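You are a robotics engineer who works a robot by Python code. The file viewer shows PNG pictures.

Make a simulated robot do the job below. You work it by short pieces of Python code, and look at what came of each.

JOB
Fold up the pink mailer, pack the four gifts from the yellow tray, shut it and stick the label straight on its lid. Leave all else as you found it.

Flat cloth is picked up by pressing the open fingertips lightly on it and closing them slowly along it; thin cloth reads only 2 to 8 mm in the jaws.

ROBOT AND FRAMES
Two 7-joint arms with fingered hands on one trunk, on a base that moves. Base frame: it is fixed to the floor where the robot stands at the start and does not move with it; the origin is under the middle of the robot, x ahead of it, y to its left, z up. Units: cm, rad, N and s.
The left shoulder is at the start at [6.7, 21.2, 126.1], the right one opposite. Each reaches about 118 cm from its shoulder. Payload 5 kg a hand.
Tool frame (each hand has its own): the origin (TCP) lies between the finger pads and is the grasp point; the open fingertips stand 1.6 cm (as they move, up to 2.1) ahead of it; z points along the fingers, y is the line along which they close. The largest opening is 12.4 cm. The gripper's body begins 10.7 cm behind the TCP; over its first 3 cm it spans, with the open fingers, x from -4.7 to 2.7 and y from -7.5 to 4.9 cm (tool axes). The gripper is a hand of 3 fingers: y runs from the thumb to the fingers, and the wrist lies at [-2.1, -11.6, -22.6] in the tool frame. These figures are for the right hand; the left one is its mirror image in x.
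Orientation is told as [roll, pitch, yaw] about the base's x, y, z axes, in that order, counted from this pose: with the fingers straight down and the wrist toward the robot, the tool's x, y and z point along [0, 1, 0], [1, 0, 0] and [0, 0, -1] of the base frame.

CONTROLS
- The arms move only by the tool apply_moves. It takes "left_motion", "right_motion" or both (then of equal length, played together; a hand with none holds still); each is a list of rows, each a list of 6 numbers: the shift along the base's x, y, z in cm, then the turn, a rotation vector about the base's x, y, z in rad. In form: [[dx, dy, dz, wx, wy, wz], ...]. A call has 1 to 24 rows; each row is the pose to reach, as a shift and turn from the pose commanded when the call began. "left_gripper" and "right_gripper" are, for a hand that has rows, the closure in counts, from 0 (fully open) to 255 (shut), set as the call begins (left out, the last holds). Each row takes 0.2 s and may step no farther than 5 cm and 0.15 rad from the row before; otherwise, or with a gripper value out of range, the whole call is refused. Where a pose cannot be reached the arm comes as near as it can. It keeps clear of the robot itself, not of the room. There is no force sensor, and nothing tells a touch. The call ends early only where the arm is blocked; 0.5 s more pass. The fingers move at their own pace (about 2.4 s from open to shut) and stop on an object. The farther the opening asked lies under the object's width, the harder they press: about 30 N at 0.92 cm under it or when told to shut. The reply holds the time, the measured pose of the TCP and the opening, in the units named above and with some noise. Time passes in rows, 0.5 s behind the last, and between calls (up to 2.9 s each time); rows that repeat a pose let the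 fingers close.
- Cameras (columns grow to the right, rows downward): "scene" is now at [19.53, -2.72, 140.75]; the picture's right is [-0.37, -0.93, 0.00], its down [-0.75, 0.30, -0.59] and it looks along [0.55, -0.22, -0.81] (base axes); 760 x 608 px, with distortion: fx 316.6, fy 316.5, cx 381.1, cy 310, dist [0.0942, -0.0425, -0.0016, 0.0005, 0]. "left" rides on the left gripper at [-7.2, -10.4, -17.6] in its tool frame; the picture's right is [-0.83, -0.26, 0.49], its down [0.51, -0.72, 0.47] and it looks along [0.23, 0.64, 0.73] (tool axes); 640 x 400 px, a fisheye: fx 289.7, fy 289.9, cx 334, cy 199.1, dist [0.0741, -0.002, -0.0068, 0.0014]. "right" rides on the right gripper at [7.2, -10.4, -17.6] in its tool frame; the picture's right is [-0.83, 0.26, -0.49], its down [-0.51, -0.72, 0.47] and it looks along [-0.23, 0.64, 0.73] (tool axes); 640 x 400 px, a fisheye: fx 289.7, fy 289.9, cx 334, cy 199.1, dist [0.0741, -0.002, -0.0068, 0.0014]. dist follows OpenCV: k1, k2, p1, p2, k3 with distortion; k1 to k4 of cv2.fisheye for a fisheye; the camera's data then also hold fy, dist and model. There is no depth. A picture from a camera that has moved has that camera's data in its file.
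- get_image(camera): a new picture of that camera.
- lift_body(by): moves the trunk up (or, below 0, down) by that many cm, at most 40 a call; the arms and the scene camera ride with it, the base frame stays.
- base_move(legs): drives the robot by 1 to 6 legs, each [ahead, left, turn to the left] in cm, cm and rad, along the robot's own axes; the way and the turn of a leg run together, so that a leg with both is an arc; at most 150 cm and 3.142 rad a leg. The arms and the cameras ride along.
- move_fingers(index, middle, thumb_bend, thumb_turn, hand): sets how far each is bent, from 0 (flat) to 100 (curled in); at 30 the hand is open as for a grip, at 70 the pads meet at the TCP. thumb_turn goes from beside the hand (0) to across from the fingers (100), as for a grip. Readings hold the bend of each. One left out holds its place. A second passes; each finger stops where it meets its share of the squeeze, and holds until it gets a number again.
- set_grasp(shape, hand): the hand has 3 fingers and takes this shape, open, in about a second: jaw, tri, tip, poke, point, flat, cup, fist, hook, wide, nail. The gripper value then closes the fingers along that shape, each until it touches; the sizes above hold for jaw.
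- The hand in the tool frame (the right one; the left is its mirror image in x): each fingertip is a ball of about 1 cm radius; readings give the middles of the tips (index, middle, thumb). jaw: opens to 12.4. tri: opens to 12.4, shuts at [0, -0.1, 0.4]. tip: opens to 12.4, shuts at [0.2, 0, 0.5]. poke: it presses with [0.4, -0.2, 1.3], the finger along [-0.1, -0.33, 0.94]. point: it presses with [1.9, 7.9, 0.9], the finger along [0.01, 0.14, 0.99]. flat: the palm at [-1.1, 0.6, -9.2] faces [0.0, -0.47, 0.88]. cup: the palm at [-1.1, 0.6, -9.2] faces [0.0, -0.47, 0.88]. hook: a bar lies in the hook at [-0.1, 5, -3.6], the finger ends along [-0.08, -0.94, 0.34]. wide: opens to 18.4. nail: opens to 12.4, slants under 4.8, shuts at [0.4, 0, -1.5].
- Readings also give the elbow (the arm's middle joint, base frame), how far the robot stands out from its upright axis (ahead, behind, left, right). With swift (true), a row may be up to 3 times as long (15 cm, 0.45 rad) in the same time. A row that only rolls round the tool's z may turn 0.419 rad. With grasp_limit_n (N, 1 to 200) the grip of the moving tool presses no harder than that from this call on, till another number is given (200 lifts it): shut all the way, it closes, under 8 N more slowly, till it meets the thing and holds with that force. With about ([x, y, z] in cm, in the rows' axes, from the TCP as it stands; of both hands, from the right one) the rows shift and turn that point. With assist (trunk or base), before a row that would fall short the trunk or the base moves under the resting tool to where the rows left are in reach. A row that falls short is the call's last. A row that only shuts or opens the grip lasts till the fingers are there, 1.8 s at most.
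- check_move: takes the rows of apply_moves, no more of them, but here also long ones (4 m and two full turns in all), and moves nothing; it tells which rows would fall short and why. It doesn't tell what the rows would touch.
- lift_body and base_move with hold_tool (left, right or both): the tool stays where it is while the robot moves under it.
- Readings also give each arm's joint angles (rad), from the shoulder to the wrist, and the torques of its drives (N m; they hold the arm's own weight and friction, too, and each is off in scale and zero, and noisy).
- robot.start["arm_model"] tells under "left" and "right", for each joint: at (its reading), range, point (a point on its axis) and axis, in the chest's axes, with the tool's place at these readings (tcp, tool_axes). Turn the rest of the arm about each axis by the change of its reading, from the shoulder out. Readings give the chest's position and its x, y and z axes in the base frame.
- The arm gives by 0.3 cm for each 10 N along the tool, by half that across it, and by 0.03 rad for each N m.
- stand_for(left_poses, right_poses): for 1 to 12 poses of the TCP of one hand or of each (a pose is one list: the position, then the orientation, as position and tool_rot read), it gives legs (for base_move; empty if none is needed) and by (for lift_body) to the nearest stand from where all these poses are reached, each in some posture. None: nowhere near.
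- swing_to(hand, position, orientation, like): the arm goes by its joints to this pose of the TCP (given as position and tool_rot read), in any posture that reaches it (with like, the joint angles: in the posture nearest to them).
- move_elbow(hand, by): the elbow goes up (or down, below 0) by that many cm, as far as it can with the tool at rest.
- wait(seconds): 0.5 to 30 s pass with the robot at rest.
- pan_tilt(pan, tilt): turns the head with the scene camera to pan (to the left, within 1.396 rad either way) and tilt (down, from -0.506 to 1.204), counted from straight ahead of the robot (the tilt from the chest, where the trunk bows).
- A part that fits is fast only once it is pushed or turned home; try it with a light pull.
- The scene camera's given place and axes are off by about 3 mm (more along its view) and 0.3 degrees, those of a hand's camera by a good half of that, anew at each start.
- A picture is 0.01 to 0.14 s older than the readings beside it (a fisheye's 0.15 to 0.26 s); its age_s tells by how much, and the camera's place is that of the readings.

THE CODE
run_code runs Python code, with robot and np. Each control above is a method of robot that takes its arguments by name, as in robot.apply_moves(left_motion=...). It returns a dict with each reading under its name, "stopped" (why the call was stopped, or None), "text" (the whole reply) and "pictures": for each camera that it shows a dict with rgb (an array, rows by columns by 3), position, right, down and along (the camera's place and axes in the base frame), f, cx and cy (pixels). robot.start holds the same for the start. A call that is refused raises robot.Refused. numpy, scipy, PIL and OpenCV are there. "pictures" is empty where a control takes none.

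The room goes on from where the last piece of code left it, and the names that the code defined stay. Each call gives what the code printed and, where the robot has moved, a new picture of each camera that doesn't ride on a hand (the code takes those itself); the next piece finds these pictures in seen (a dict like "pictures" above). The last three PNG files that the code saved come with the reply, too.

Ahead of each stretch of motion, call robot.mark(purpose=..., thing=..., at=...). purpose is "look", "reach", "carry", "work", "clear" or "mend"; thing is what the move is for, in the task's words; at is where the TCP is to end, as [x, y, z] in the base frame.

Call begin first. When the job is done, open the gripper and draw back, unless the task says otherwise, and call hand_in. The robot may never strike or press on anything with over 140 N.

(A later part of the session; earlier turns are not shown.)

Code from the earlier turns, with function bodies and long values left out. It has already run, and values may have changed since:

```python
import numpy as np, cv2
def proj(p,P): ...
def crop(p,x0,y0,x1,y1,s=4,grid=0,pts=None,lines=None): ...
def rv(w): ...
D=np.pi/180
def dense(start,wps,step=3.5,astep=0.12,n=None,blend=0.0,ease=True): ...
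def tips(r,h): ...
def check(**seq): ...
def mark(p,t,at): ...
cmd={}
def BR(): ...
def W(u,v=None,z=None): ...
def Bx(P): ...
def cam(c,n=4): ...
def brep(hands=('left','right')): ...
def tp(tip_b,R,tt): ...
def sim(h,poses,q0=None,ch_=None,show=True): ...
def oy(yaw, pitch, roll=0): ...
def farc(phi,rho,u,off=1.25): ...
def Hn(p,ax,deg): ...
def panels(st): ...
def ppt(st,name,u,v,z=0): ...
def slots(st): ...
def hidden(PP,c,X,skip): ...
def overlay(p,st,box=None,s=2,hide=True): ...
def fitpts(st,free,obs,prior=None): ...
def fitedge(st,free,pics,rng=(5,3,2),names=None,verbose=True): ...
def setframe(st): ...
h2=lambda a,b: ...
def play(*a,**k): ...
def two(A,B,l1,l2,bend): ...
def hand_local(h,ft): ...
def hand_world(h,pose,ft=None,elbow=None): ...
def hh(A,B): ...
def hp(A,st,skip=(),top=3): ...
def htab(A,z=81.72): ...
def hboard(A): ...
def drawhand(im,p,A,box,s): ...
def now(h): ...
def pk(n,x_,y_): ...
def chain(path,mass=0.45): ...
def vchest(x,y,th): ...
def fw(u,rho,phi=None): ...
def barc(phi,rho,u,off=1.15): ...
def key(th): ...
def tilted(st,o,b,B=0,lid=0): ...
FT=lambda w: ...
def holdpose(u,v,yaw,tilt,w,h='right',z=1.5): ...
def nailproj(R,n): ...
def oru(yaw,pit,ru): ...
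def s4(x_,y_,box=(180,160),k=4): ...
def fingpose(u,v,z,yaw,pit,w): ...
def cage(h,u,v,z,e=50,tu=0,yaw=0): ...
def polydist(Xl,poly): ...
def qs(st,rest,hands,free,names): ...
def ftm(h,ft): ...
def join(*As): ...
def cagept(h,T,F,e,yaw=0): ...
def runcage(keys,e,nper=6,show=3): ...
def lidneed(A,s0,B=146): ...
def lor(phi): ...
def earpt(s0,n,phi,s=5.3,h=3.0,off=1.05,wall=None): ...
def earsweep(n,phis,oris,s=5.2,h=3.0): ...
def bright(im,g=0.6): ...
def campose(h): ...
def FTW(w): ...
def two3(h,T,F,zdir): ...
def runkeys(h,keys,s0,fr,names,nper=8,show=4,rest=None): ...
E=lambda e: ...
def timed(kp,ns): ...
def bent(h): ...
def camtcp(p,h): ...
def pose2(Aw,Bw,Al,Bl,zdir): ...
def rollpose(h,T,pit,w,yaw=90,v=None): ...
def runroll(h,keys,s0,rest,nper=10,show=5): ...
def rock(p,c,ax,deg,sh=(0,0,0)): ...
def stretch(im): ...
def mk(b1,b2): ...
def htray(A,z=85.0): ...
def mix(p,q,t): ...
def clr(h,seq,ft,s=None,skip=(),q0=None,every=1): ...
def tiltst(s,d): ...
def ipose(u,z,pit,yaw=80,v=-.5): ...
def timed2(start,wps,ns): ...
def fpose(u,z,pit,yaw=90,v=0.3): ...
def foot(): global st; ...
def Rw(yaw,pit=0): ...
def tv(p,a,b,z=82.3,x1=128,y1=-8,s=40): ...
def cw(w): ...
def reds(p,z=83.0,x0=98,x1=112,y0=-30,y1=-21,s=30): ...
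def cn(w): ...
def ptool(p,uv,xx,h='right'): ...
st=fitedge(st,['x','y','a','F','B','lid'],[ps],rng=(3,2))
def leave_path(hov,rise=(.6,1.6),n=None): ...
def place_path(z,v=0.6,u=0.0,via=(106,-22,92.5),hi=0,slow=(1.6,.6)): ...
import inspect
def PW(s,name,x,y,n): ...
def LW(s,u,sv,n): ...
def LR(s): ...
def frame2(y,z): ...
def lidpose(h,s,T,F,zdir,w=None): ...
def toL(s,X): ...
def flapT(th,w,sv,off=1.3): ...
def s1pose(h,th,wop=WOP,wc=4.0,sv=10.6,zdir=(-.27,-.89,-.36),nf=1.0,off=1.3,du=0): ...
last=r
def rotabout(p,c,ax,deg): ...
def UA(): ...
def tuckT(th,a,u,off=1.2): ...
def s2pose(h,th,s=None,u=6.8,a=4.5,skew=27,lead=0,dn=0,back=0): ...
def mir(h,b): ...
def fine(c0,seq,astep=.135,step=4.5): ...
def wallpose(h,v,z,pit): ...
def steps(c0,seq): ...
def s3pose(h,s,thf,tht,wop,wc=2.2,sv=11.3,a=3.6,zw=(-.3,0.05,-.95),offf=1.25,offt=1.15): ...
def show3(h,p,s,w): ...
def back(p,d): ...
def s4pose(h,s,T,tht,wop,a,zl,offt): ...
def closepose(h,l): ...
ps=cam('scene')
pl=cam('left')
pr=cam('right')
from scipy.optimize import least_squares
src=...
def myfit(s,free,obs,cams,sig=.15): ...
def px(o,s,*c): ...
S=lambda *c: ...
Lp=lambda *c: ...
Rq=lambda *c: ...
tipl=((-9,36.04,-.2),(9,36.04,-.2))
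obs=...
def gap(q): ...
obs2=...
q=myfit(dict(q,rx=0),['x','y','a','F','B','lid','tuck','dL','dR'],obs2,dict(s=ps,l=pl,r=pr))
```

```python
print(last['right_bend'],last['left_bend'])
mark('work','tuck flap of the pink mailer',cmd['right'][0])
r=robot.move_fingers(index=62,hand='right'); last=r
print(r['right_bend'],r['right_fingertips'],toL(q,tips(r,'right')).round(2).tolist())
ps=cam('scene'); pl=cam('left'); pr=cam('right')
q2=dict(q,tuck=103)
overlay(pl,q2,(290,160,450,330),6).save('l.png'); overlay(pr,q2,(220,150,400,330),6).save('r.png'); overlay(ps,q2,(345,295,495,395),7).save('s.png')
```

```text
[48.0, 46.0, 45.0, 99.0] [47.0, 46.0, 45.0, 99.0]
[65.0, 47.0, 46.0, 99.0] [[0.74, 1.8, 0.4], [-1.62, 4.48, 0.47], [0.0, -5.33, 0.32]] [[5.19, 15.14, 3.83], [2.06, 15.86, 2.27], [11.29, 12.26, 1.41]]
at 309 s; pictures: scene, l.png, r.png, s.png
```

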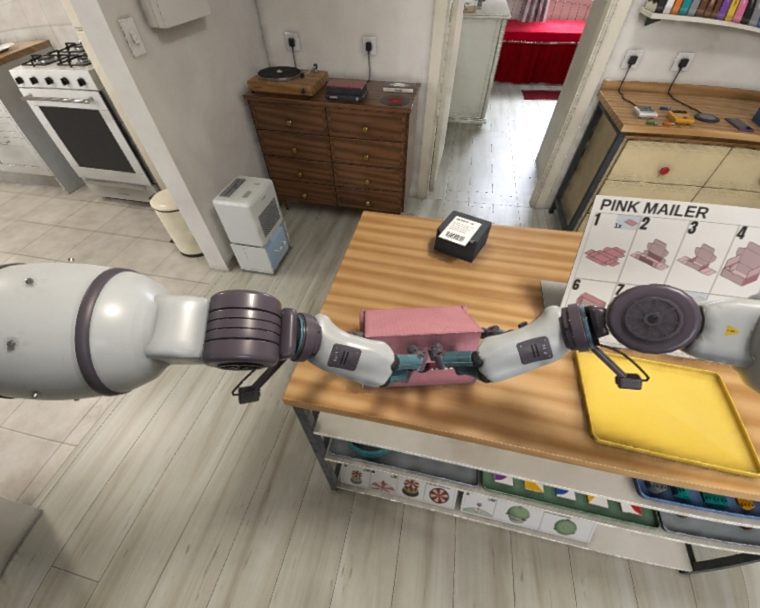

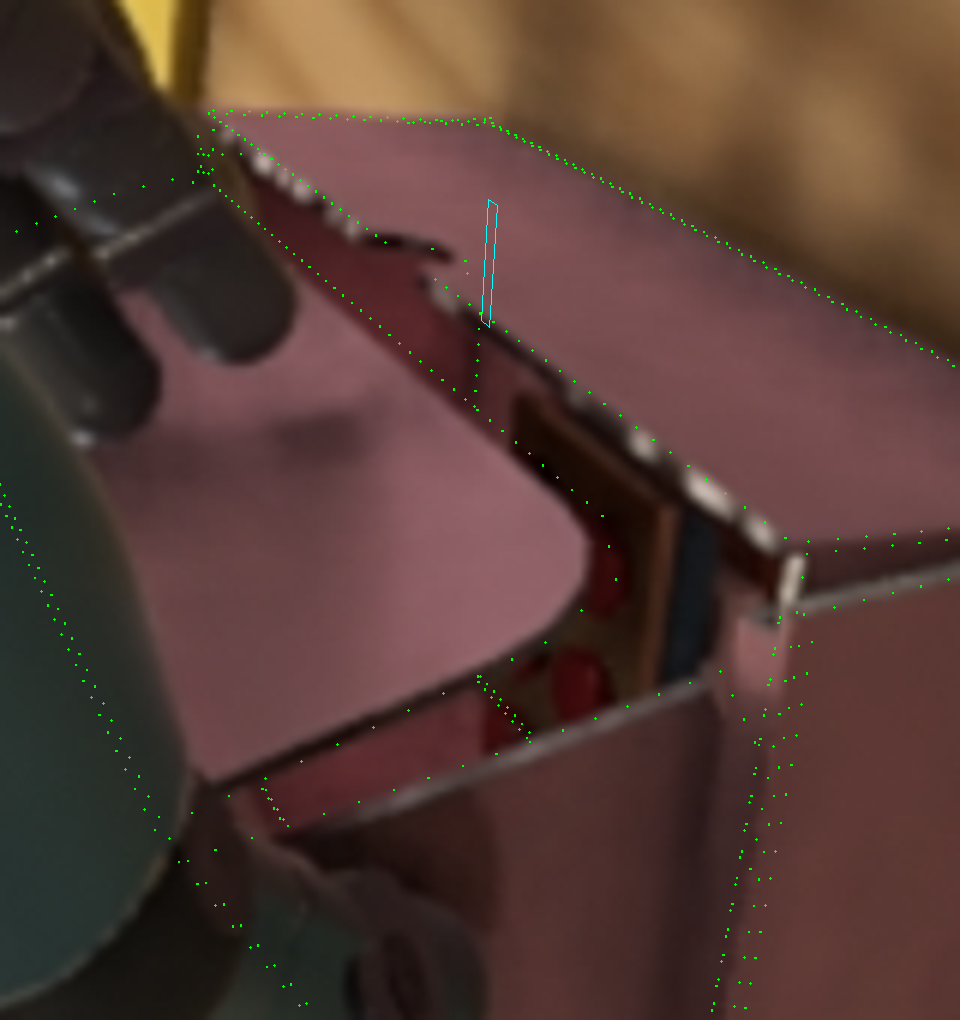

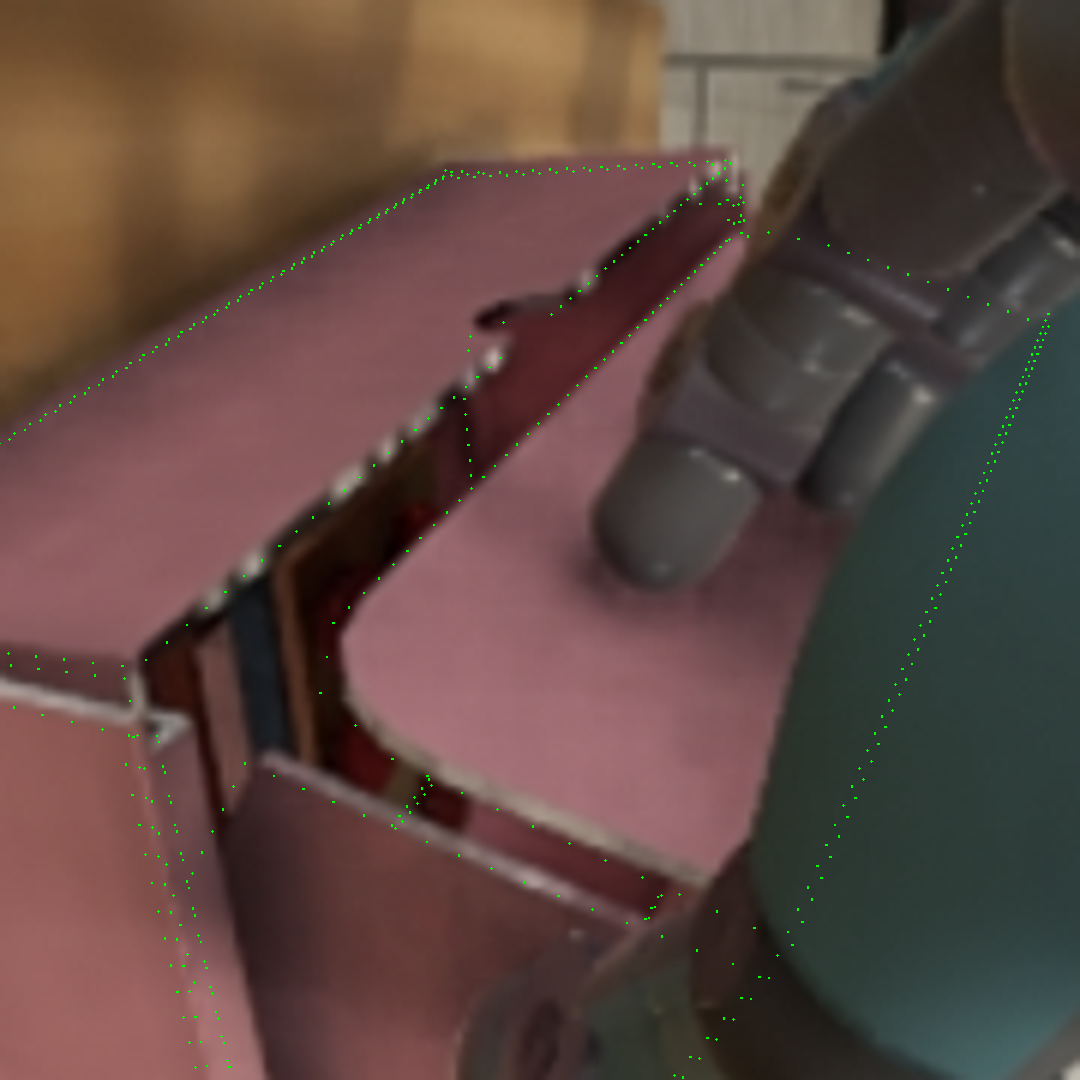

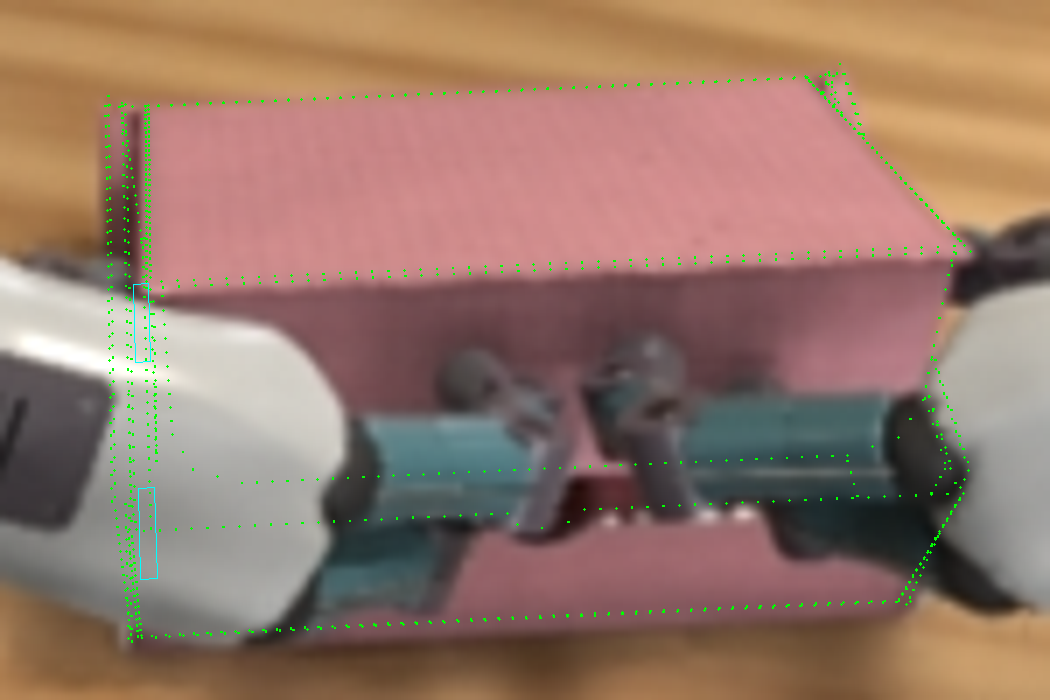

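```python
st.update(x=61.98,y=-18.15,a=14.75,F=84.8,B=90,lid=59.6,tuck=103.5,dL=92,dR=92); setframe(st)
H=LW(st,0,0,0); ua=UA()
def swing(h,d,keep):
    c=cmd[h]; T=c[0]+c[1]@np.array(last[h+'_fingertips'][2]); p=rotabout(c,H,ua,d); T2=H+rv(ua*d*D)@(T-H)
    return rotabout(p,T2,ua,-d*keep)
ds=(3,6,9,11.5,13)
L=[swing('left',d,.9) for d in ds]; Rr=[swing('right',d,.15) for d in ds]
ss=[dict(st,lid=59.6+d) for d in ds]
clr('left',L,last['left_fingertips'],ss,skip=('dL','dR'),every=2); clr('right',Rr,last['right_fingertips'],ss,skip=('dL','dR','tuck'),every=2)
print(hh(hand_world('left',L[-1]),hand_world('right',Rr[-1])))
c=check(left=L,right=Rr)
if 'every row is in reach' in c['text']:
    mark('work','lid of the pink mailer',Rr[-1][0])
    r=play(left=L,right=Rr)
    ps=cam('scene'); pl=cam('left'); pr=cam('right'); q2=dict(st,lid=72,tuck=101)
    for h in ('left','right'): print(h,toL(q2,tips(r,h)).round(2).tolist(),Bx(tips(r,h)).round(1).tolist())
    overlay(pl,q2,(270,140,500,370),4).save('l.png'); overlay(pr,q2,(170,140,400,370),4).save('r.png'); overlay(ps,q2,(345,295,495,395),7).save('s.png')
```

```text
0 [-6.8 -6.6 11.7] ik 0.0 m 0.12 3 [(0.2, 'thumb', 'lid'), (0.9, 'middle', 'tuck')] tab (9.9, 'index') tray (33.5, 'index') brd (36.3, 'middle')
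2 [-6.8 -7.  10.5] ik 0.0 m 0.12 3 [(0.2, 'thumb', 'lid'), (0.9, 'middle', 'tuck')] tab (8.7, 'index') tray (33.1, 'index') brd (36.1, 'middle')
4 [-6.8 -7.2  9.7] ik 0.0 m 0.12 3 [(0.2, 'thumb', 'lid'), (0.9, 'middle', 'tuck')] tab (7.8, 'index') tray (32.8, 'middle') brd (35.9, 'middle')
0 [ 6.6 -6.9 11.5] ik 0.0 m 0.19 3 [(0.6, 'thumb', 'lid'), (1.6, 'middle', 'lid')] tab (9.8, 'index') tray (13.2, 'cam') brd (22.2, 'thumb')
2 [ 6.6 -7.2 10. ] ik 0.0 m 0.17 3 [(0.6, 'thumb', 'lid'), (0.8, 'index', 'F')] tab (8.3, 'index') tray (10.7, 'cam') brd (21.9, 'thumb')
4 [ 6.6 -7.4  9. ] ik 0.0 m 0.17 3 [(-0.2, 'index', 'F'), (0.6, 'thumb', 'lid')] tab (7.2, 'index') tray (9.0, 'cam') brd (21.7, 'thumb')
(1.8, 'middle', 'middle')
every row is in reach
left fingertips at the last pose, as now bent (base frame): [[61.7, -28.5, 90.6], [62.1, -27.1, 92.4], [52.3, -25.4, 91.6]]
right fingertips at the last pose, as now bent (base frame): [[69.1, -24.9, 90.0], [66.1, -25.9, 91.8], [74.0, -19.9, 91.4]]
left P [ 56.95 -27.    91.59] rpy [ 49.5   1.8 -15. ] err [-0.25 -0.13  0.  ] [-0.2  0.2  0.2] w 7.34 elb [  2. -56. 114.] marg 0.12
right P [ 70.39 -23.74  91.31] rpy [ -58.6    5.4 -137.9] err [ 0.1  -0.11  0.37] [-0.1 -0.1  0.2] w 5.31 elb [128. -45. 122.] marg 0.17
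left [[-3.11, 16.76, 3.85], [-2.37, 16.2, 1.7], [-11.0, 12.28, 1.18]] [[-3.1, -9.7, 8.6], [-2.4, -8.5, 10.5], [-11.0, -4.6, 9.8]]
right [[5.54, 15.35, 3.68], [2.08, 16.09, 2.08], [11.29, 12.58, 1.44]] [[5.5, -8.3, 8.3], [2.1, -8.5, 10.1], [11.3, -5.0, 9.6]]
at 311 s; pictures: scene, l.png, r.png, s.png
```

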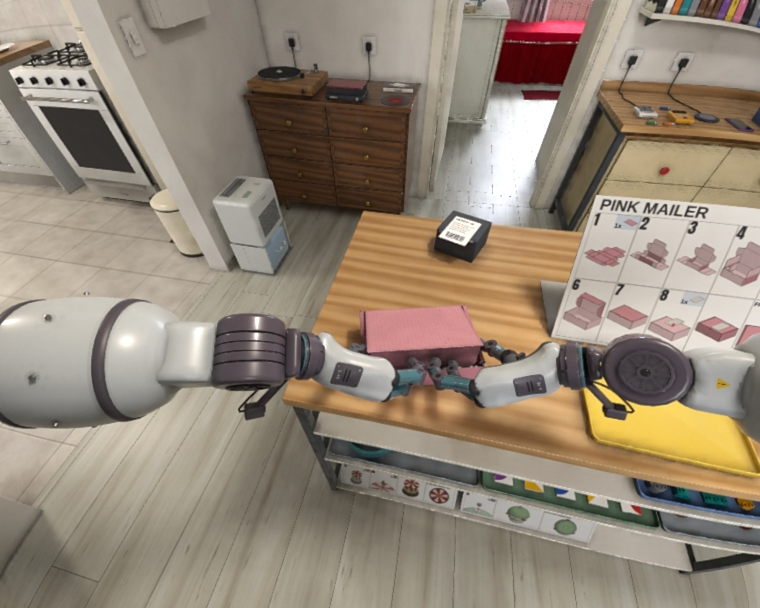

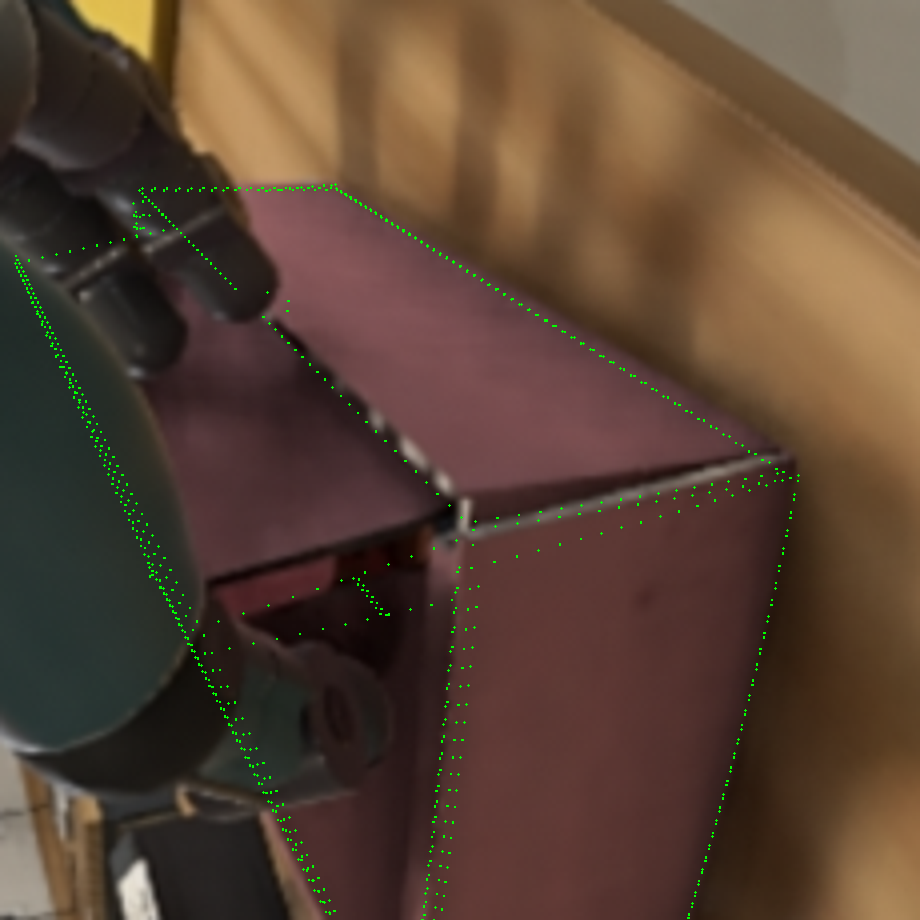

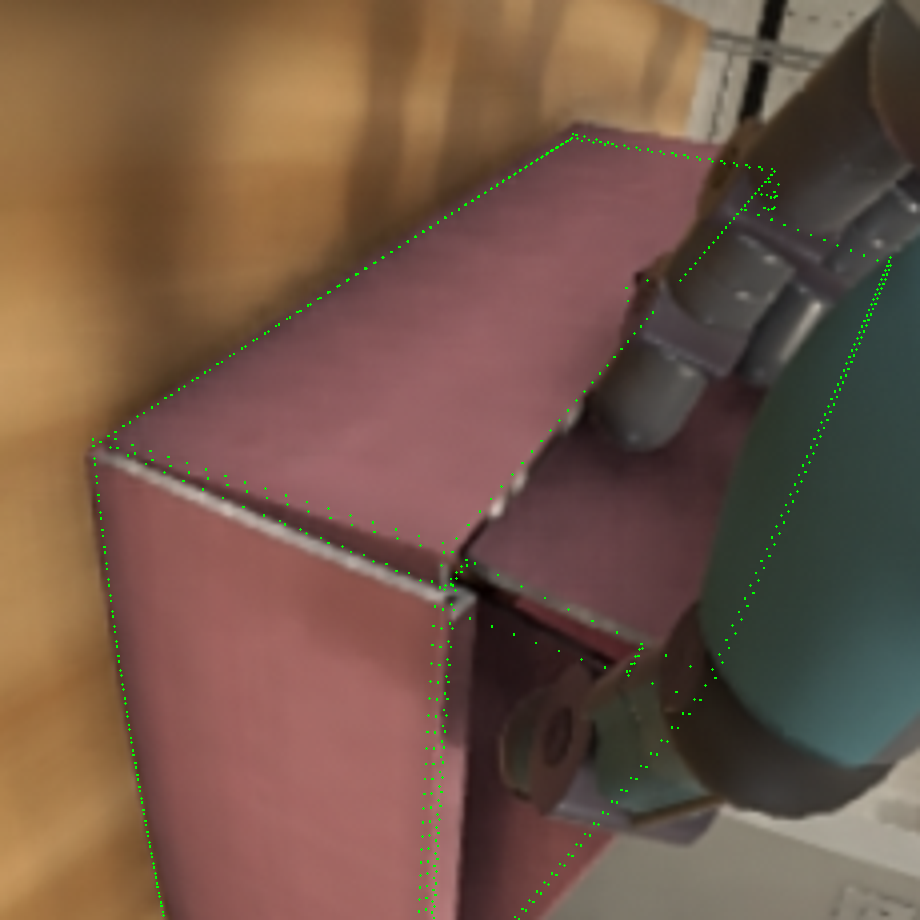

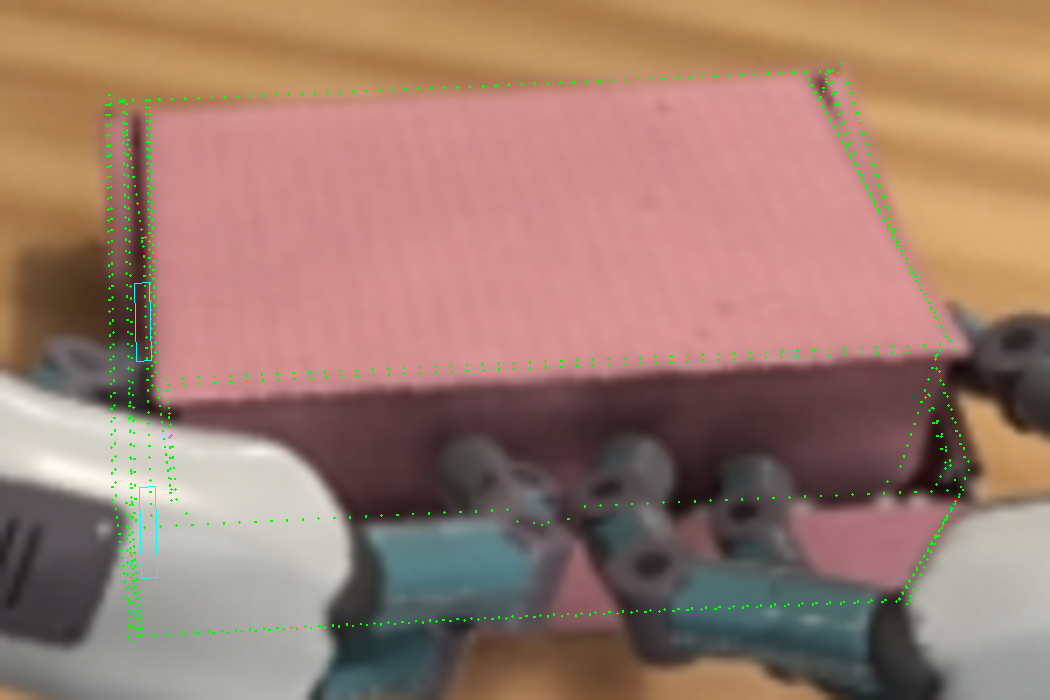

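```python
s2_=fitedge(dict(st,lid=72.5,tuck=101,y=-18.4,a=15),['x','y','a','F','lid'],[ps],rng=(3,2,2))
st.update(x=s2_['x'],y=s2_['y'],a=s2_['a'],lid=72.5,tuck=100); setframe(st)
def bpose(h,b,y,z): return (W(b),frame2(BR()@mir(h,y),BR()@mir(h,z)))
def Rz(h,z,y):
    z=BR()@mir(h,z); z/=np.linalg.norm(z); y=BR()@mir(h,y); y=y-z*(y@z); y/=np.linalg.norm(y); return np.array([np.cross(y,z),y,z]).T
RP=Rz('left',(-.12,.3,-.95),(-1,-.15,0)); cL=cmd['left']; cR=cmd['right']; bL=Bx(cL[0]); bR=Bx(cR[0])
hovL=(W(-2.5,-3.9,13.6),RP)
L=[(W(bL+[-.8,-.3,.15]),cL[1]),(W(bL+[-1.8,-1.1,.7]),cL[1])]
L+=dense(L[-1],[(W(bL+[-1.5,-1.3,4.8]),mix(cL,hovL,.35)[1]),(W(-4.5,-5,15.0),mix(cL,hovL,.85)[1]),hovL],step=2.5,blend=1.5,n=8)
RW=Rz('right',(-.3,.82,-.48),(-.9,-.4,0)); so=(W(4.0,-11.6,6.7),RW)
Rr=[(W(bR+[.8,-.4,.15]),cR[1]),(W(bR+[1.8,-1.3,.6]),cR[1])]
Rr+=dense(Rr[-1],[(W(bR+[1.2,-4.6,.2]),mix(cR,so,.5)[1]),so],step=2,blend=1.5,n=8)
wsq=[7.5,7.5,7.5,6.5,5.5,4.4,3.4,2.3,1.3,.8]
qL=clr('left',L,[ftm('left',FTW(w)) for w in wsq],st); qR=clr('right',Rr,[FTW(w) for w in wsq],st)
print([hh(hand_world('left',a,ftm('left',FTW(w))),hand_world('right',b,FTW(w)))[0] for a,b,w in zip(L,Rr,wsq)],steps(cL,L),steps(cR,Rr),qL,qR)
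prs=(W(-2.5,-4.2,8.5),RP); print(hh(hand_world('left',prs,ftm('left',FTW(.8))),hand_world('right',(W(4,-8.9,6.5),RW),FTW(.8))))
# label
LC=np.array([(63.23,15.82,89.08),(70.49,12.95,89.13),(74.69,23.83,89.33),(67.45,26.53,89.37)])
ax=(LC[2]+LC[3]-LC[0]-LC[1]); ax[2]=0; ax/=np.linalg.norm(ax); fe=(LC[0]+LC[1])/2
def labR(ax,ph):
    z=ax*np.cos(ph*D)-np.array([0,0,1.])*np.sin(ph*D); return frame2(-np.array([0,0,1.])*np.cos(ph*D)-ax*np.sin(ph*D),z)
g=(fe+ax*1.2,labR(ax,9)); g0=(g[0]-ax*6+[0,0,1],g[1])
path=dense(prs,[(W(-2.5,-2,16),RP),(W(2,15,16),mix(prs,g,.8)[1]),g0,g],step=4)
o=sim('left',path,q0=qL); print(o[::2,8:].round(2))
pl_=(W(1,-4.3,12),labR(BR()[:,1],22)); o=sim('left',dense(g,[(g[0]+[0,-8,6],g[1]),pl_],step=4),q0=o[-1,11:]); print(o[::2,8:].round(2))
```

```text
x=62.16(0.02) y=-18.62(0.03) a=15.85(0.16) F=88.18(0.70) lid=72.96(0.17) | n 286 med 0.27
0 [-7.8 -6.9  9.8] ik 0.0 m 0.11 3 [(0.2, 'thumb', 'dL'), (0.4, 'middle', 'tuck')] tab (7.9, 'index') tray (33.6, 'index') brd (36.7, 'middle')
1 [-8.8 -7.7 10.4] ik 0.0 m 0.08 3 [(1.2, 'thumb', 'dL'), (1.3, 'middle', 'tuck')] tab (8.5, 'index') tray (34.4, 'index') brd (38.0, 'middle')
2 [-8.8 -7.7 11.1] ik 0.0 m 0.08 3 [(1.2, 'thumb', 'dL'), (1.2, 'thumb', 'lid')] tab (9.3, 'index') tray (34.5, 'index') brd (38.1, 'middle')
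3 [-8.6 -7.8 12.9] ik 0.0 m 0.07 3 [(1.1, 'thumb', 'dL'), (1.1, 'thumb', 'lid')] tab (11.2, 'index') tray (35.1, 'index') brd (38.7, 'middle')
4 [-8.2 -7.6 14.3] ik 0.0 m 0.07 3 [(1.4, 'thumb', 'dL'), (1.4, 'thumb', 'lid')] tab (12.7, 'index') tray (35.4, 'index') brd (38.9, 'middle')
5 [-7.1 -6.9 14.7] ik 0.0 m 0.11 3 [(1.5, 'thumb', 'lid'), (1.5, 'thumb', 'tuck')] tab (13.1, 'index') tray (35.2, 'index') brd (38.1, 'middle')
6 [-5.9 -6.  14.8] ik 0.0 m 0.15 3 [(1.6, 'index', 'lid'), (1.6, 'index', 'tuck')] tab (13.3, 'index') tray (34.7, 'index') brd (37.1, 'middle')
7 [-4.6 -5.1 14.8] ik 0.0 m 0.16 6 [(1.5, 'index', 'lid'), (1.5, 'index', 'tuck')] tab (13.4, 'index') tray (34.2, 'index') brd (36.0, 'middle')
8 [-3.2 -4.3 14.1] ik 0.0 m 0.11 6 [(1.0, 'index', 'lid'), (1.1, 'index', 'tuck')] tab (12.6, 'index') tray (33.3, 'index') brd (34.5, 'middle')
9 [-2.5 -3.9 13.6] ik 0.0 m 0.09 6 [(0.7, 'index', 'lid'), (1.1, 'index', 'tuck')] tab (12.2, 'index') tray (32.9, 'index') brd (33.9, 'middle')
0 [ 7.3 -7.4  9.2] ik 0.0 m 0.17 3 [(-0.2, 'thumb', 'dR'), (0.4, 'index', 'F')] tab (7.0, 'index') tray (8.9, 'cam') brd (21.6, 'thumb')
1 [ 8.3 -8.3  9.6] ik 0.0 m 0.16 3 [(0.8, 'thumb', 'dR'), (1.3, 'thumb', 'lid')] tab (7.4, 'index') tray (9.1, 'cam') brd (21.3, 'thumb')
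2 [ 8.2 -8.8  9.6] ik 0.0 m 0.15 3 [(0.8, 'thumb', 'dR'), (1.1, 'thumb', 'tuck')] tab (7.4, 'index') tray (8.9, 'cam') brd (21.6, 'thumb')
3 [ 8.  -9.9  9.4] ik 0.0 m 0.12 3 [(0.8, 'thumb', 'tuck'), (1.0, 'thumb', 'oR')] tab (7.3, 'index') tray (8.6, 'cam') brd (22.5, 'thumb')
4 [  7.7 -10.9   9.2] ik 0.0 m 0.1 3 [(1.1, 'thumb', 'F'), (1.2, 'thumb', 'eFR')] tab (7.2, 'index') tray (8.4, 'cam') brd (23.4, 'thumb')
5 [  7.1 -11.4   8.8] ik 0.0 m 0.09 3 [(1.2, 'thumb', 'F'), (1.6, 'thumb', 'eFR')] tab (6.9, 'index') tray (8.2, 'cam') brd (24.3, 'thumb')
6 [  6.3 -11.6   8.3] ik 0.0 m 0.09 3 [(1.2, 'thumb', 'F'), (2.1, 'thumb', 'tuck')] tab (6.4, 'index') tray (8.0, 'cam') brd (25.1, 'thumb')
7 [  5.3 -11.6   7.6] ik 0.0 m 0.09 3 [(1.2, 'thumb', 'F'), (2.2, 'thumb', 'tuck')] tab (5.8, 'index') tray (7.8, 'cam') brd (26.1, 'thumb')
8 [  4.4 -11.6   7. ] ik 0.0 m 0.06 2 [(1.4, 'thumb', 'F'), (2.0, 'middle', 'F')] tab (5.2, 'index') tray (7.7, 'cam') brd (27.0, 'thumb')
9 [  4.  -11.6   6.7] ik 0.0 m 0.05 2 [(1.5, 'thumb', 'F'), (1.9, 'middle', 'F')] tab (4.9, 'index') tray (7.8, 'cam') brd (27.5, 'thumb')
[3.4, 5.3, 5.4, 6.2, 6.8, 6.9, 7.0, 7.2, 6.9, 6.8] [1.85 0.1 ] [1.42 0.02] [ 1.79  0.77 -1.55  2.23 -1.94  0.8   2.91] [ 2.17  1.25 -2.51  2.43 -1.2  -0.2   0.96]
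(1.8, 'index', 'middle')
left maxerr 0.0 min margins [0.87 0.56 0.53 0.31 0.48 1.06 0.1 ] elbow end [ 31. -30. 123.] min z 115.0
[[  7.57 -46.62 115.39   1.73   0.76  -1.59   2.2   -2.03   0.76   2.9 ]
 [  7.4  -46.11 117.59   1.78   0.76  -1.56   2.2   -1.94   0.78   2.88]
 [  8.06 -44.68 120.31   1.86   0.74  -1.55   2.17  -1.85   0.83   2.77]
 [  9.59 -42.74 121.8    1.91   0.69  -1.59   2.14  -1.86   0.87   2.58]
 [ 11.05 -41.12 123.19   1.95   0.65  -1.63   2.1   -1.89   0.9    2.41]
 [ 12.39 -39.79 124.47   1.99   0.61  -1.67   2.08  -1.93   0.93   2.24]
 [ 13.58 -38.73 125.63   2.02   0.57  -1.72   2.05  -1.99   0.94   2.07]
 [ 14.6  -37.91 126.67   2.05   0.55  -1.77   2.03  -2.06   0.94   1.91]
 [ 15.45 -37.28 127.58   2.07   0.52  -1.83   2.01  -2.13   0.93   1.76]
 [ 16.14 -36.82 128.38   2.09   0.5   -1.89   1.98  -2.22   0.9    1.61]
 [ 20.13 -34.14 126.73   2.06   0.4   -1.95   1.81  -2.31   0.81   1.45]
 [ 24.86 -31.74 124.66   2.02   0.29  -2.01   1.6   -2.39   0.7    1.3 ]
 [ 29.28 -30.07 123.7    2.     0.19  -2.03   1.41  -2.32   0.62   1.2 ]
 [ 30.95 -29.57 123.4    1.99   0.15  -2.04   1.34  -2.27   0.59   1.16]]
left maxerr 0.0 min margins [0.89 0.57 0.53 0.3  0.47 0.39 0.84] elbow end [ 29. -30. 125.] min z 124.0
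[[ 30.29 -29.74 123.88   2.     0.17  -2.03   1.38  -2.29   0.61   1.18]
 [ 26.59 -31.   126.92   2.07   0.25  -2.     1.61  -2.35   0.73   1.28]
 [ 25.07 -31.65 127.5    2.08   0.29  -1.97   1.81  -2.4    0.96   1.49]
 [ 25.37 -31.51 127.21   2.07   0.28  -1.95   1.98  -2.38   1.2    1.7 ]
 [ 26.69 -30.95 126.41   2.05   0.25  -1.92   2.1   -2.32   1.42   1.92]
 [ 28.49 -30.29 125.01   2.02   0.21  -1.89   2.2   -2.24   1.59   2.13]]
at 311 s; pictures: none, as the robot has not moved
```

```python
st.update(x=62.12,y=-18.52,a=15.4,F=85,lid=72.7); setframe(st); bL=Bx(cL[0]); bR=Bx(cR[0])
RP=Rz('left',(-.22,.28,-.93),(-.87,-.48,0)); hovL=(W(-3.2,-3.9,13.9),RP)
L=[(W(bL+[-.8,-.2,.15]),cL[1]),(W(bL+[-1.8,-.8,.7]),mix(cL,hovL,.05)[1])]
L+=dense(L[-1],[(W(bL+[-1.7,-.9,4.8]),mix(cL,hovL,.5)[1]),(W(-4.8,-4.8,15.0),mix(cL,hovL,.9)[1]),hovL],step=2.5,blend=1.5,n=7)
RW=Rz('right',(-.62,.55,-.56),(-.72,-.3,.55)); so=(W(5.0,-11.3,6.9),RW)
Rr=[(W(bR+[.8,-.4,.2]),cR[1]),(W(bR+[1.8,-1.2,.7]),mix(cR,so,.08)[1])]
Rr+=dense(Rr[-1],[(W(bR+[1.6,-4.6,.8]),mix(cR,so,.55)[1]),so],step=2,blend=1.5,n=7)
wsq=[7.5,7.0,6.2,5.2,4.2,3.2,2.2,1.2,.8]
qL=clr('left',L,[ftm('left',FTW(w)) for w in wsq],st); qR=clr('right',Rr,[FTW(w) for w in wsq],st)
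print([hh(hand_world('left',a,ftm('left',FTW(w))),hand_world('right',b,FTW(w)))[0] for a,b,w in zip(L,Rr,wsq)],steps(cL,L),steps(cR,Rr),qL,qR)
prs=(W(-3.2,-4.2,8.5),RP); print(hh(hand_world('left',prs,ftm('left',FTW(.8))),hand_world('right',(W(5,-9.2,6.7),RW),FTW(.8))))
check(left=L,right=Rr);
```

```text
0 [-7.8 -6.9  9.8] ik 0.0 m 0.11 3 [(0.1, 'thumb', 'dL'), (0.5, 'middle', 'tuck')] tab (7.9, 'index') tray (33.6, 'index') brd (36.6, 'middle')
1 [-8.8 -7.5 10.4] ik 0.0 m 0.1 3 [(0.9, 'thumb', 'dL'), (1.0, 'middle', 'tuck')] tab (8.5, 'index') tray (34.7, 'index') brd (38.0, 'middle')
2 [-8.7 -7.6 11.2] ik 0.0 m 0.1 3 [(0.5, 'thumb', 'dL'), (0.5, 'thumb', 'lid')] tab (9.4, 'index') tray (35.1, 'index') brd (38.5, 'middle')
3 [-8.7 -7.6 12.9] ik 0.0 m 0.11 3 [(0.6, 'thumb', 'dL'), (0.6, 'thumb', 'lid')] tab (11.1, 'index') tray (35.9, 'index') brd (39.2, 'middle')
4 [-8.3 -7.4 14.2] ik 0.0 m 0.14 3 [(1.3, 'thumb', 'dL'), (1.3, 'thumb', 'lid')] tab (12.6, 'index') tray (36.4, 'index') brd (39.4, 'middle')
5 [-7.  -6.4 14.7] ik 0.0 m 0.2 3 [(1.8, 'index', 'lid'), (1.8, 'index', 'tuck')] tab (13.1, 'index') tray (36.1, 'index') brd (38.4, 'middle')
6 [-5.4 -5.3 14.8] ik 0.0 m 0.28 3 [(1.5, 'index', 'lid'), (1.5, 'index', 'tuck')] tab (13.3, 'index') tray (35.4, 'index') brd (37.0, 'middle')
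7 [-3.9 -4.3 14.4] ik 0.0 m 0.35 3 [(1.2, 'index', 'lid'), (1.2, 'index', 'tuck')] tab (12.9, 'index') tray (34.6, 'index') brd (35.5, 'middle')
8 [-3.2 -3.9 13.9] ik 0.0 m 0.38 3 [(0.9, 'index', 'lid'), (1.1, 'index', 'tuck')] tab (12.4, 'index') tray (34.1, 'index') brd (34.7, 'middle')
0 [ 7.3 -7.5  9.2] ik 0.0 m 0.17 3 [(-0.1, 'thumb', 'dR'), (0.5, 'index', 'F')] tab (7.0, 'index') tray (9.0, 'cam') brd (21.6, 'thumb')
1 [ 8.3 -8.3  9.7] ik 0.0 m 0.17 3 [(0.7, 'thumb', 'dR'), (1.1, 'thumb', 'tuck')] tab (7.8, 'index') tray (8.8, 'cam') brd (21.3, 'thumb')
2 [ 8.3 -8.8  9.7] ik 0.0 m 0.18 3 [(0.5, 'thumb', 'dR'), (0.6, 'thumb', 'tuck')] tab (8.0, 'index') tray (8.5, 'cam') brd (21.6, 'thumb')
3 [ 8.2 -9.9  9.8] ik 0.0 m 0.2 3 [(0.6, 'thumb', 'tuck'), (0.7, 'thumb', 'F')] tab (8.2, 'thumb') tray (7.8, 'cam') brd (22.3, 'thumb')
4 [  8.1 -11.    9.8] ik 0.0 m 0.21 3 [(0.9, 'thumb', 'F'), (1.1, 'thumb', 'eFR')] tab (7.9, 'thumb') tray (7.1, 'cam') brd (23.1, 'thumb')
5 [  7.6 -11.6   9.3] ik 0.0 m 0.24 3 [(1.2, 'thumb', 'F'), (1.6, 'thumb', 'eFR')] tab (7.3, 'thumb') tray (6.1, 'cam') brd (23.5, 'wrist')
6 [  6.6 -11.5   8.4] ik 0.0 m 0.28 3 [(1.2, 'thumb', 'F'), (1.7, 'thumb', 'eFR')] tab (6.3, 'thumb') tray (4.6, 'cam') brd (21.9, 'wrist')
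7 [  5.5 -11.4   7.4] ik 0.0 m 0.32 3 [(1.4, 'thumb', 'F'), (1.8, 'middle', 'F')] tab (5.4, 'thumb') tray (3.5, 'cam') brd (20.3, 'wrist')
8 [  5.  -11.3   6.9] ik 0.0 m 0.34 3 [(1.3, 'middle', 'F'), (1.5, 'thumb', 'F')] tab (4.7, 'cam') tray (3.2, 'cam') brd (19.6, 'wrist')
[3.4, 5.7, 6.4, 7.5, 8.5, 8.2, 7.6, 7.1, 6.8] [1.96 0.09] [1.47 0.11] [ 1.96  0.77 -1.72  2.14 -1.45  0.69  2.26] [ 1.36  1.34 -1.61  2.17  0.09  0.53  0.16]
(3.7, 'index', 'middle')
every row is in reach
left fingertips at the last pose, as now bent (base frame): [[64.5, -25.1, 95.4], [65.0, -23.1, 96.3], [55.6, -22.0, 95.4]]
right fingertips at the last pose, as now bent (base frame): [[68.8, -29.4, 89.1], [66.5, -28.9, 92.2], [73.2, -25.5, 85.7]]
at 311 s; pictures: scene
```

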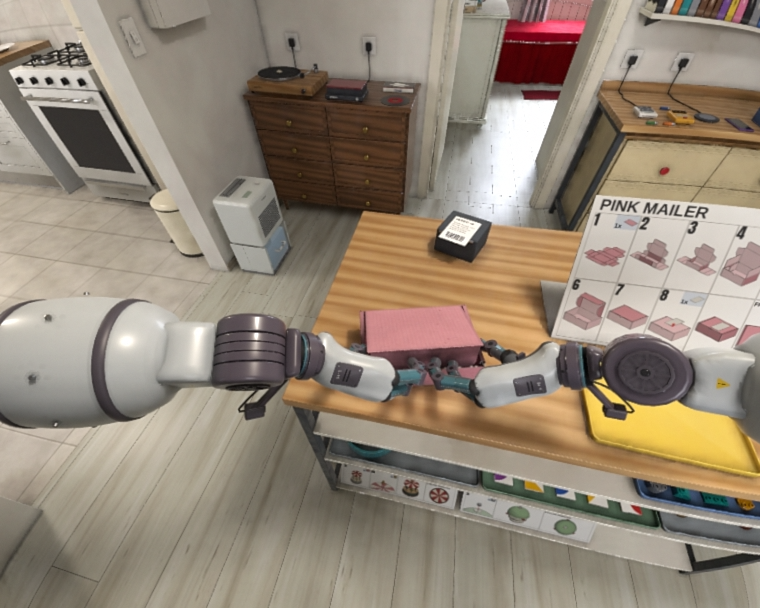

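```python
L=[(W(bL+[-.8,-.2,.1]),cL[1]),(W(bL+[-2.0,-.8,.7]),mix(cL,hovL,.05)[1]),(W(bL+[-2.3,-1.0,2.6]),mix(cL,hovL,.22)[1])]
Rr=[(W(bR+[.8,-.4,.15]),cR[1]),(W(bR+[2.0,-1.2,.6]),mix(cR,so,.08)[1]),(W(bR+[2.2,-3.0,.8]),mix(cR,so,.28)[1])]
mark('clear','lid of the pink mailer',L[-1][0])
r=play(left=L,right=Rr)
ps=cam('scene'); pl=cam('left'); pr=cam('right')
s2_=fitedge(dict(st,lid=72),['x','y','a','B','lid'],[ps],rng=(5,3,2))
overlay(pl,s2_,(270,140,560,400),3).save('l.png'); overlay(pr,s2_,(110,140,400,400),3).save('r.png'); overlay(ps,s2_,(345,295,495,395),7).save('s.png')
```

```text
left P [ 55.25 -28.6   94.11] rpy [ 43.2   0.3 -15.1] err [ 0.   -0.15 -0.08] [-0.2 -0.2  0.2] w 7.4 elb [  1. -57. 119.] marg 0.09
right P [ 73.15 -25.84  91.78] rpy [ -56.    -5.8 -138.9] err [-0.06  0.1   0.04] [-0.1  0.  -0.2] w 4.55 elb [131. -50. 122.] marg 0.19
x=62.18(0.02) y=-18.63(0.03) a=15.43(0.18) B=91.16(0.33) lid=70.75(0.45) | n 292 med 0.28
at 312 s; pictures: scene, l.png, r.png, s.png
```

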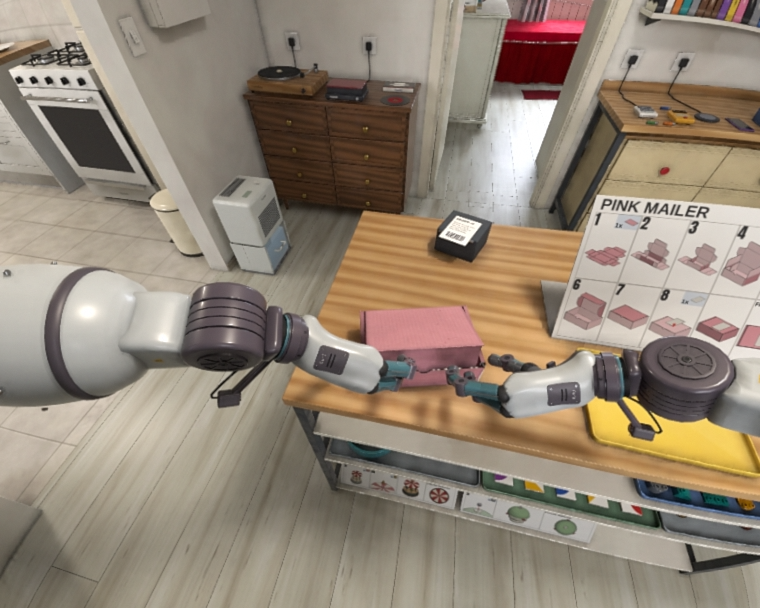

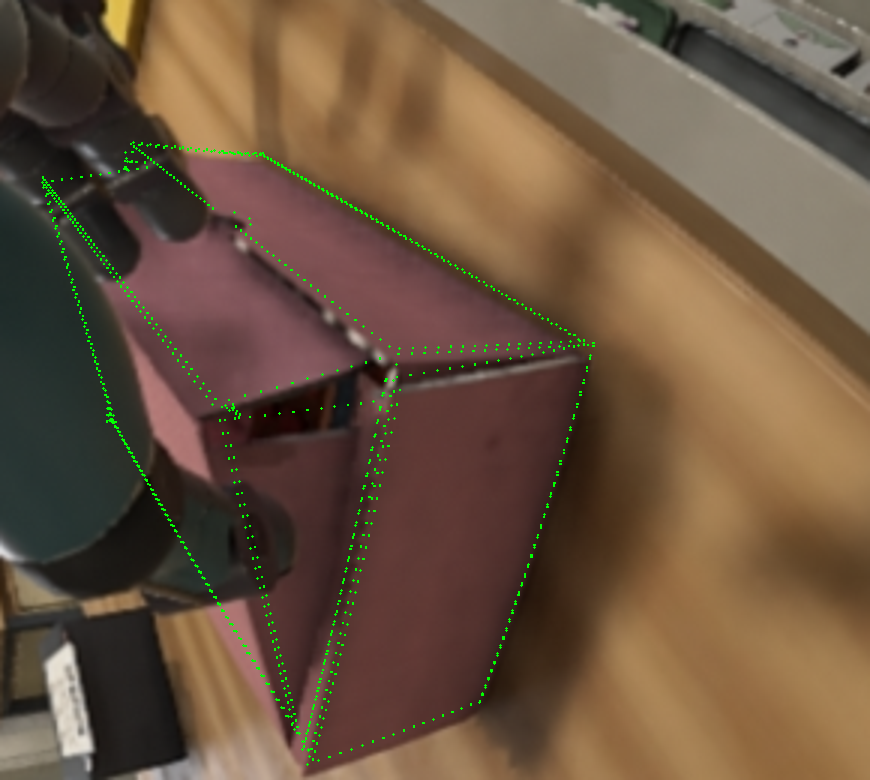

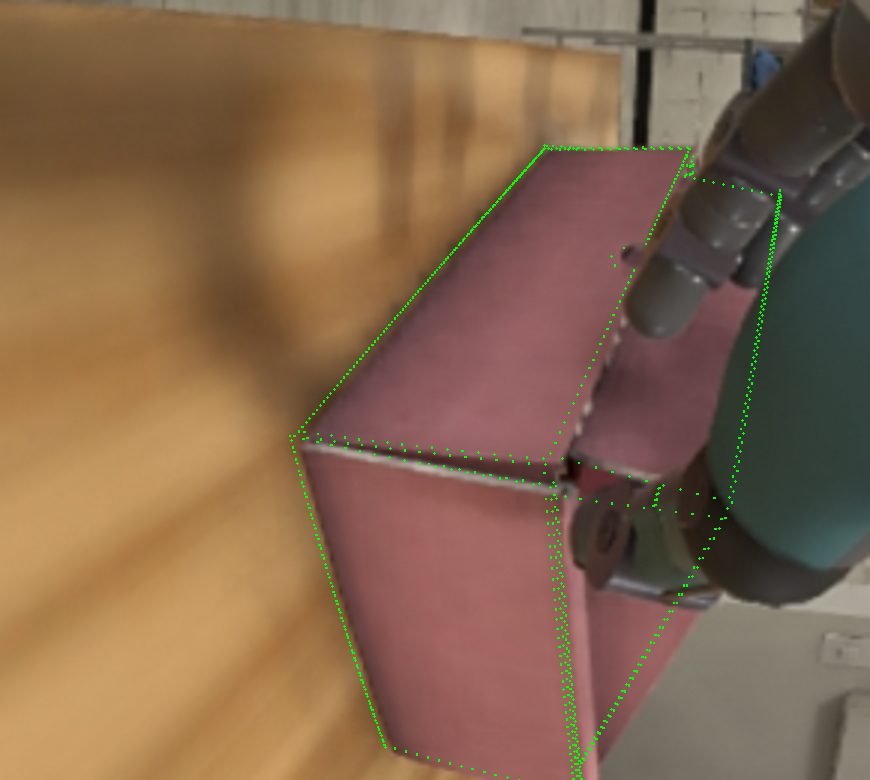

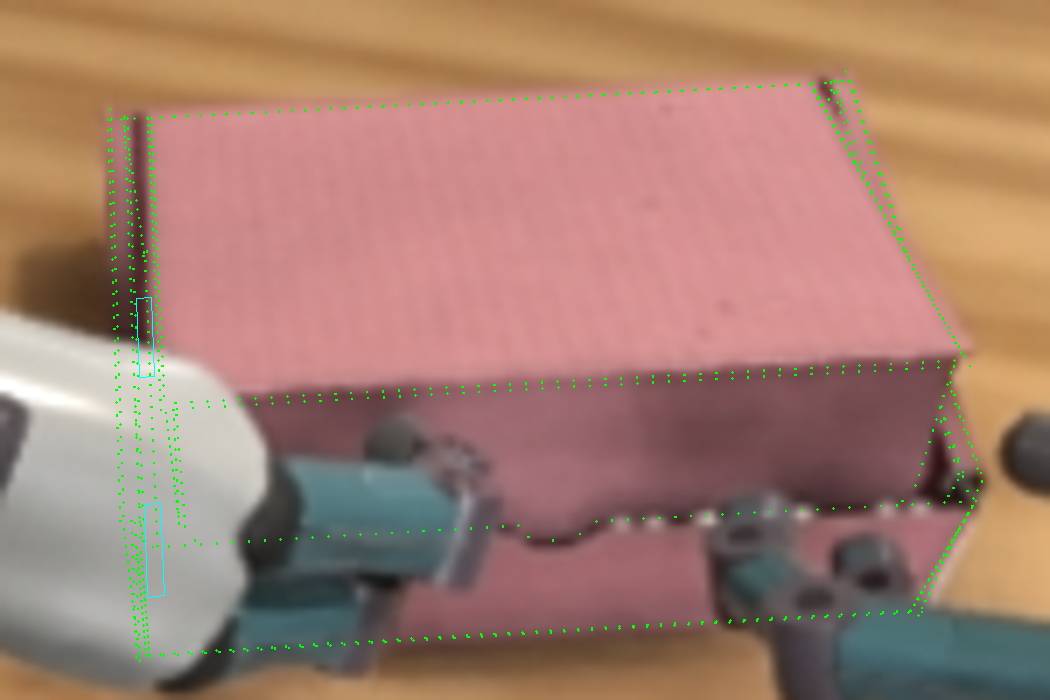

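```python
st.update(x=62.1,y=-18.42,a=15.35,F=85.5,B=90,lid=72,tuck=98); setframe(st); cL=cmd['left']; cR=cmd['right']; bL=Bx(cL[0])
hovL=(W(-3.2,-3.9,13.6),RP)
L=dense(cL,[(W(bL+[.3,.1,2.3]),mix(cL,hovL,.35)[1]),(W(-5.0,-4.8,15.0),mix(cL,hovL,.9)[1]),hovL],step=2.5,blend=1.5,n=7)
L+=[(W(-3.2,v,z),RP) for v,z in ((-4.0,12.4),(-4.15,11.2),(-4.25,10.1),(-4.3,9.2),(-4.3,8.55))]
so=(W(5.0,-11.3,6.9),RW)
Rr=dense(cR,[(W(7.6,-11.6,9.2),mix(cR,so,.5)[1]),so],step=2,blend=1.5,n=7); Rr+=[so]*(len(L)-len(Rr))
wsq=[7.0,6.2,5.2,4.2,3.2,2.2,1.2]+[.8]*5
print([hp(hand_world('left',a,ftm('left',FTW(w))),st,top=1)[0][0] for a,w in zip(L,wsq)],[hp(hand_world('right',a,FTW(w)),st,top=1)[0][0] for a,w in zip(Rr,wsq)],steps(cL,L),steps(cR,Rr))
print(Bx(L[-1][0]+ftm('left',FTW(.8))@RP.T).round(2))
c=check(left=L,right=Rr)
if 'every row is in reach' in c['text']:
    mark('work','lid of the pink mailer',L[-1][0])
    r=play(left=L,right=Rr,lg=cn(.8),rg=cn(.8))
    print(Bx(tips(r,'left')).round(2),Bx(tips(r,'right')).round(2))
    ps=cam('scene'); pl=cam('left'); pr=cam('right'); s2_=dict(st,lid=90,tuck=91)
    overlay(pl,s2_,None,2).save('l.png'); overlay(pr,s2_,None,2).save('r.png'); crop(ps,345,295,495,395,7).save('s.png')
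```

```text
[1.6, 1.7, 1.7, 1.7, 1.3, 0.7, 0.4, -0.7, -1.1, -1.1, -1.1, -0.9] [0.6, 0.3, 0.5, 0.9, 1.1, 1.3, 1.5, 1.4, 1.4, 1.4, 1.4, 1.4] [1.72 0.08] [1.17 0.09]
[[-2.3  -5.51  7.86]
 [-1.21 -3.55  8.71]
 [-4.41 -3.44  8.1 ]]
every row is in reach
left fingertips at the last pose, as now bent (base frame): [[64.6, -25.4, 90.1], [65.1, -23.3, 91.0], [55.5, -22.3, 90.0]]
right fingertips at the last pose, as now bent (base frame): [[68.8, -29.2, 89.0], [66.5, -28.8, 92.2], [72.7, -25.7, 86.2]]
left P [ 60.33 -23.72  91.16] rpy [ 20.6  -3.4 -14.7] err [ 0.18 -0.31  0.69] [-0.2 -0.3 -0.1] w 0.73 elb [  7. -45. 121.] marg 0.39
right P [ 70.01 -27.95  88.86] rpy [ -47.4  -34.2 -143.8] err [0.1  0.04 0.04] [-0.1  0.  -0.3] w 0.9 elb [129. -47. 117.] marg 0.34
[[-2.34 -5.79  8.54]
 [-1.14 -3.9   9.38]
 [-4.32 -3.74  8.71]] [[  3.68 -12.06   6.87]
 [  3.99 -10.14   8.4 ]
 [  6.05 -10.63   5.9 ]]
at 315 s; pictures: scene, l.png, r.png, s.png
```

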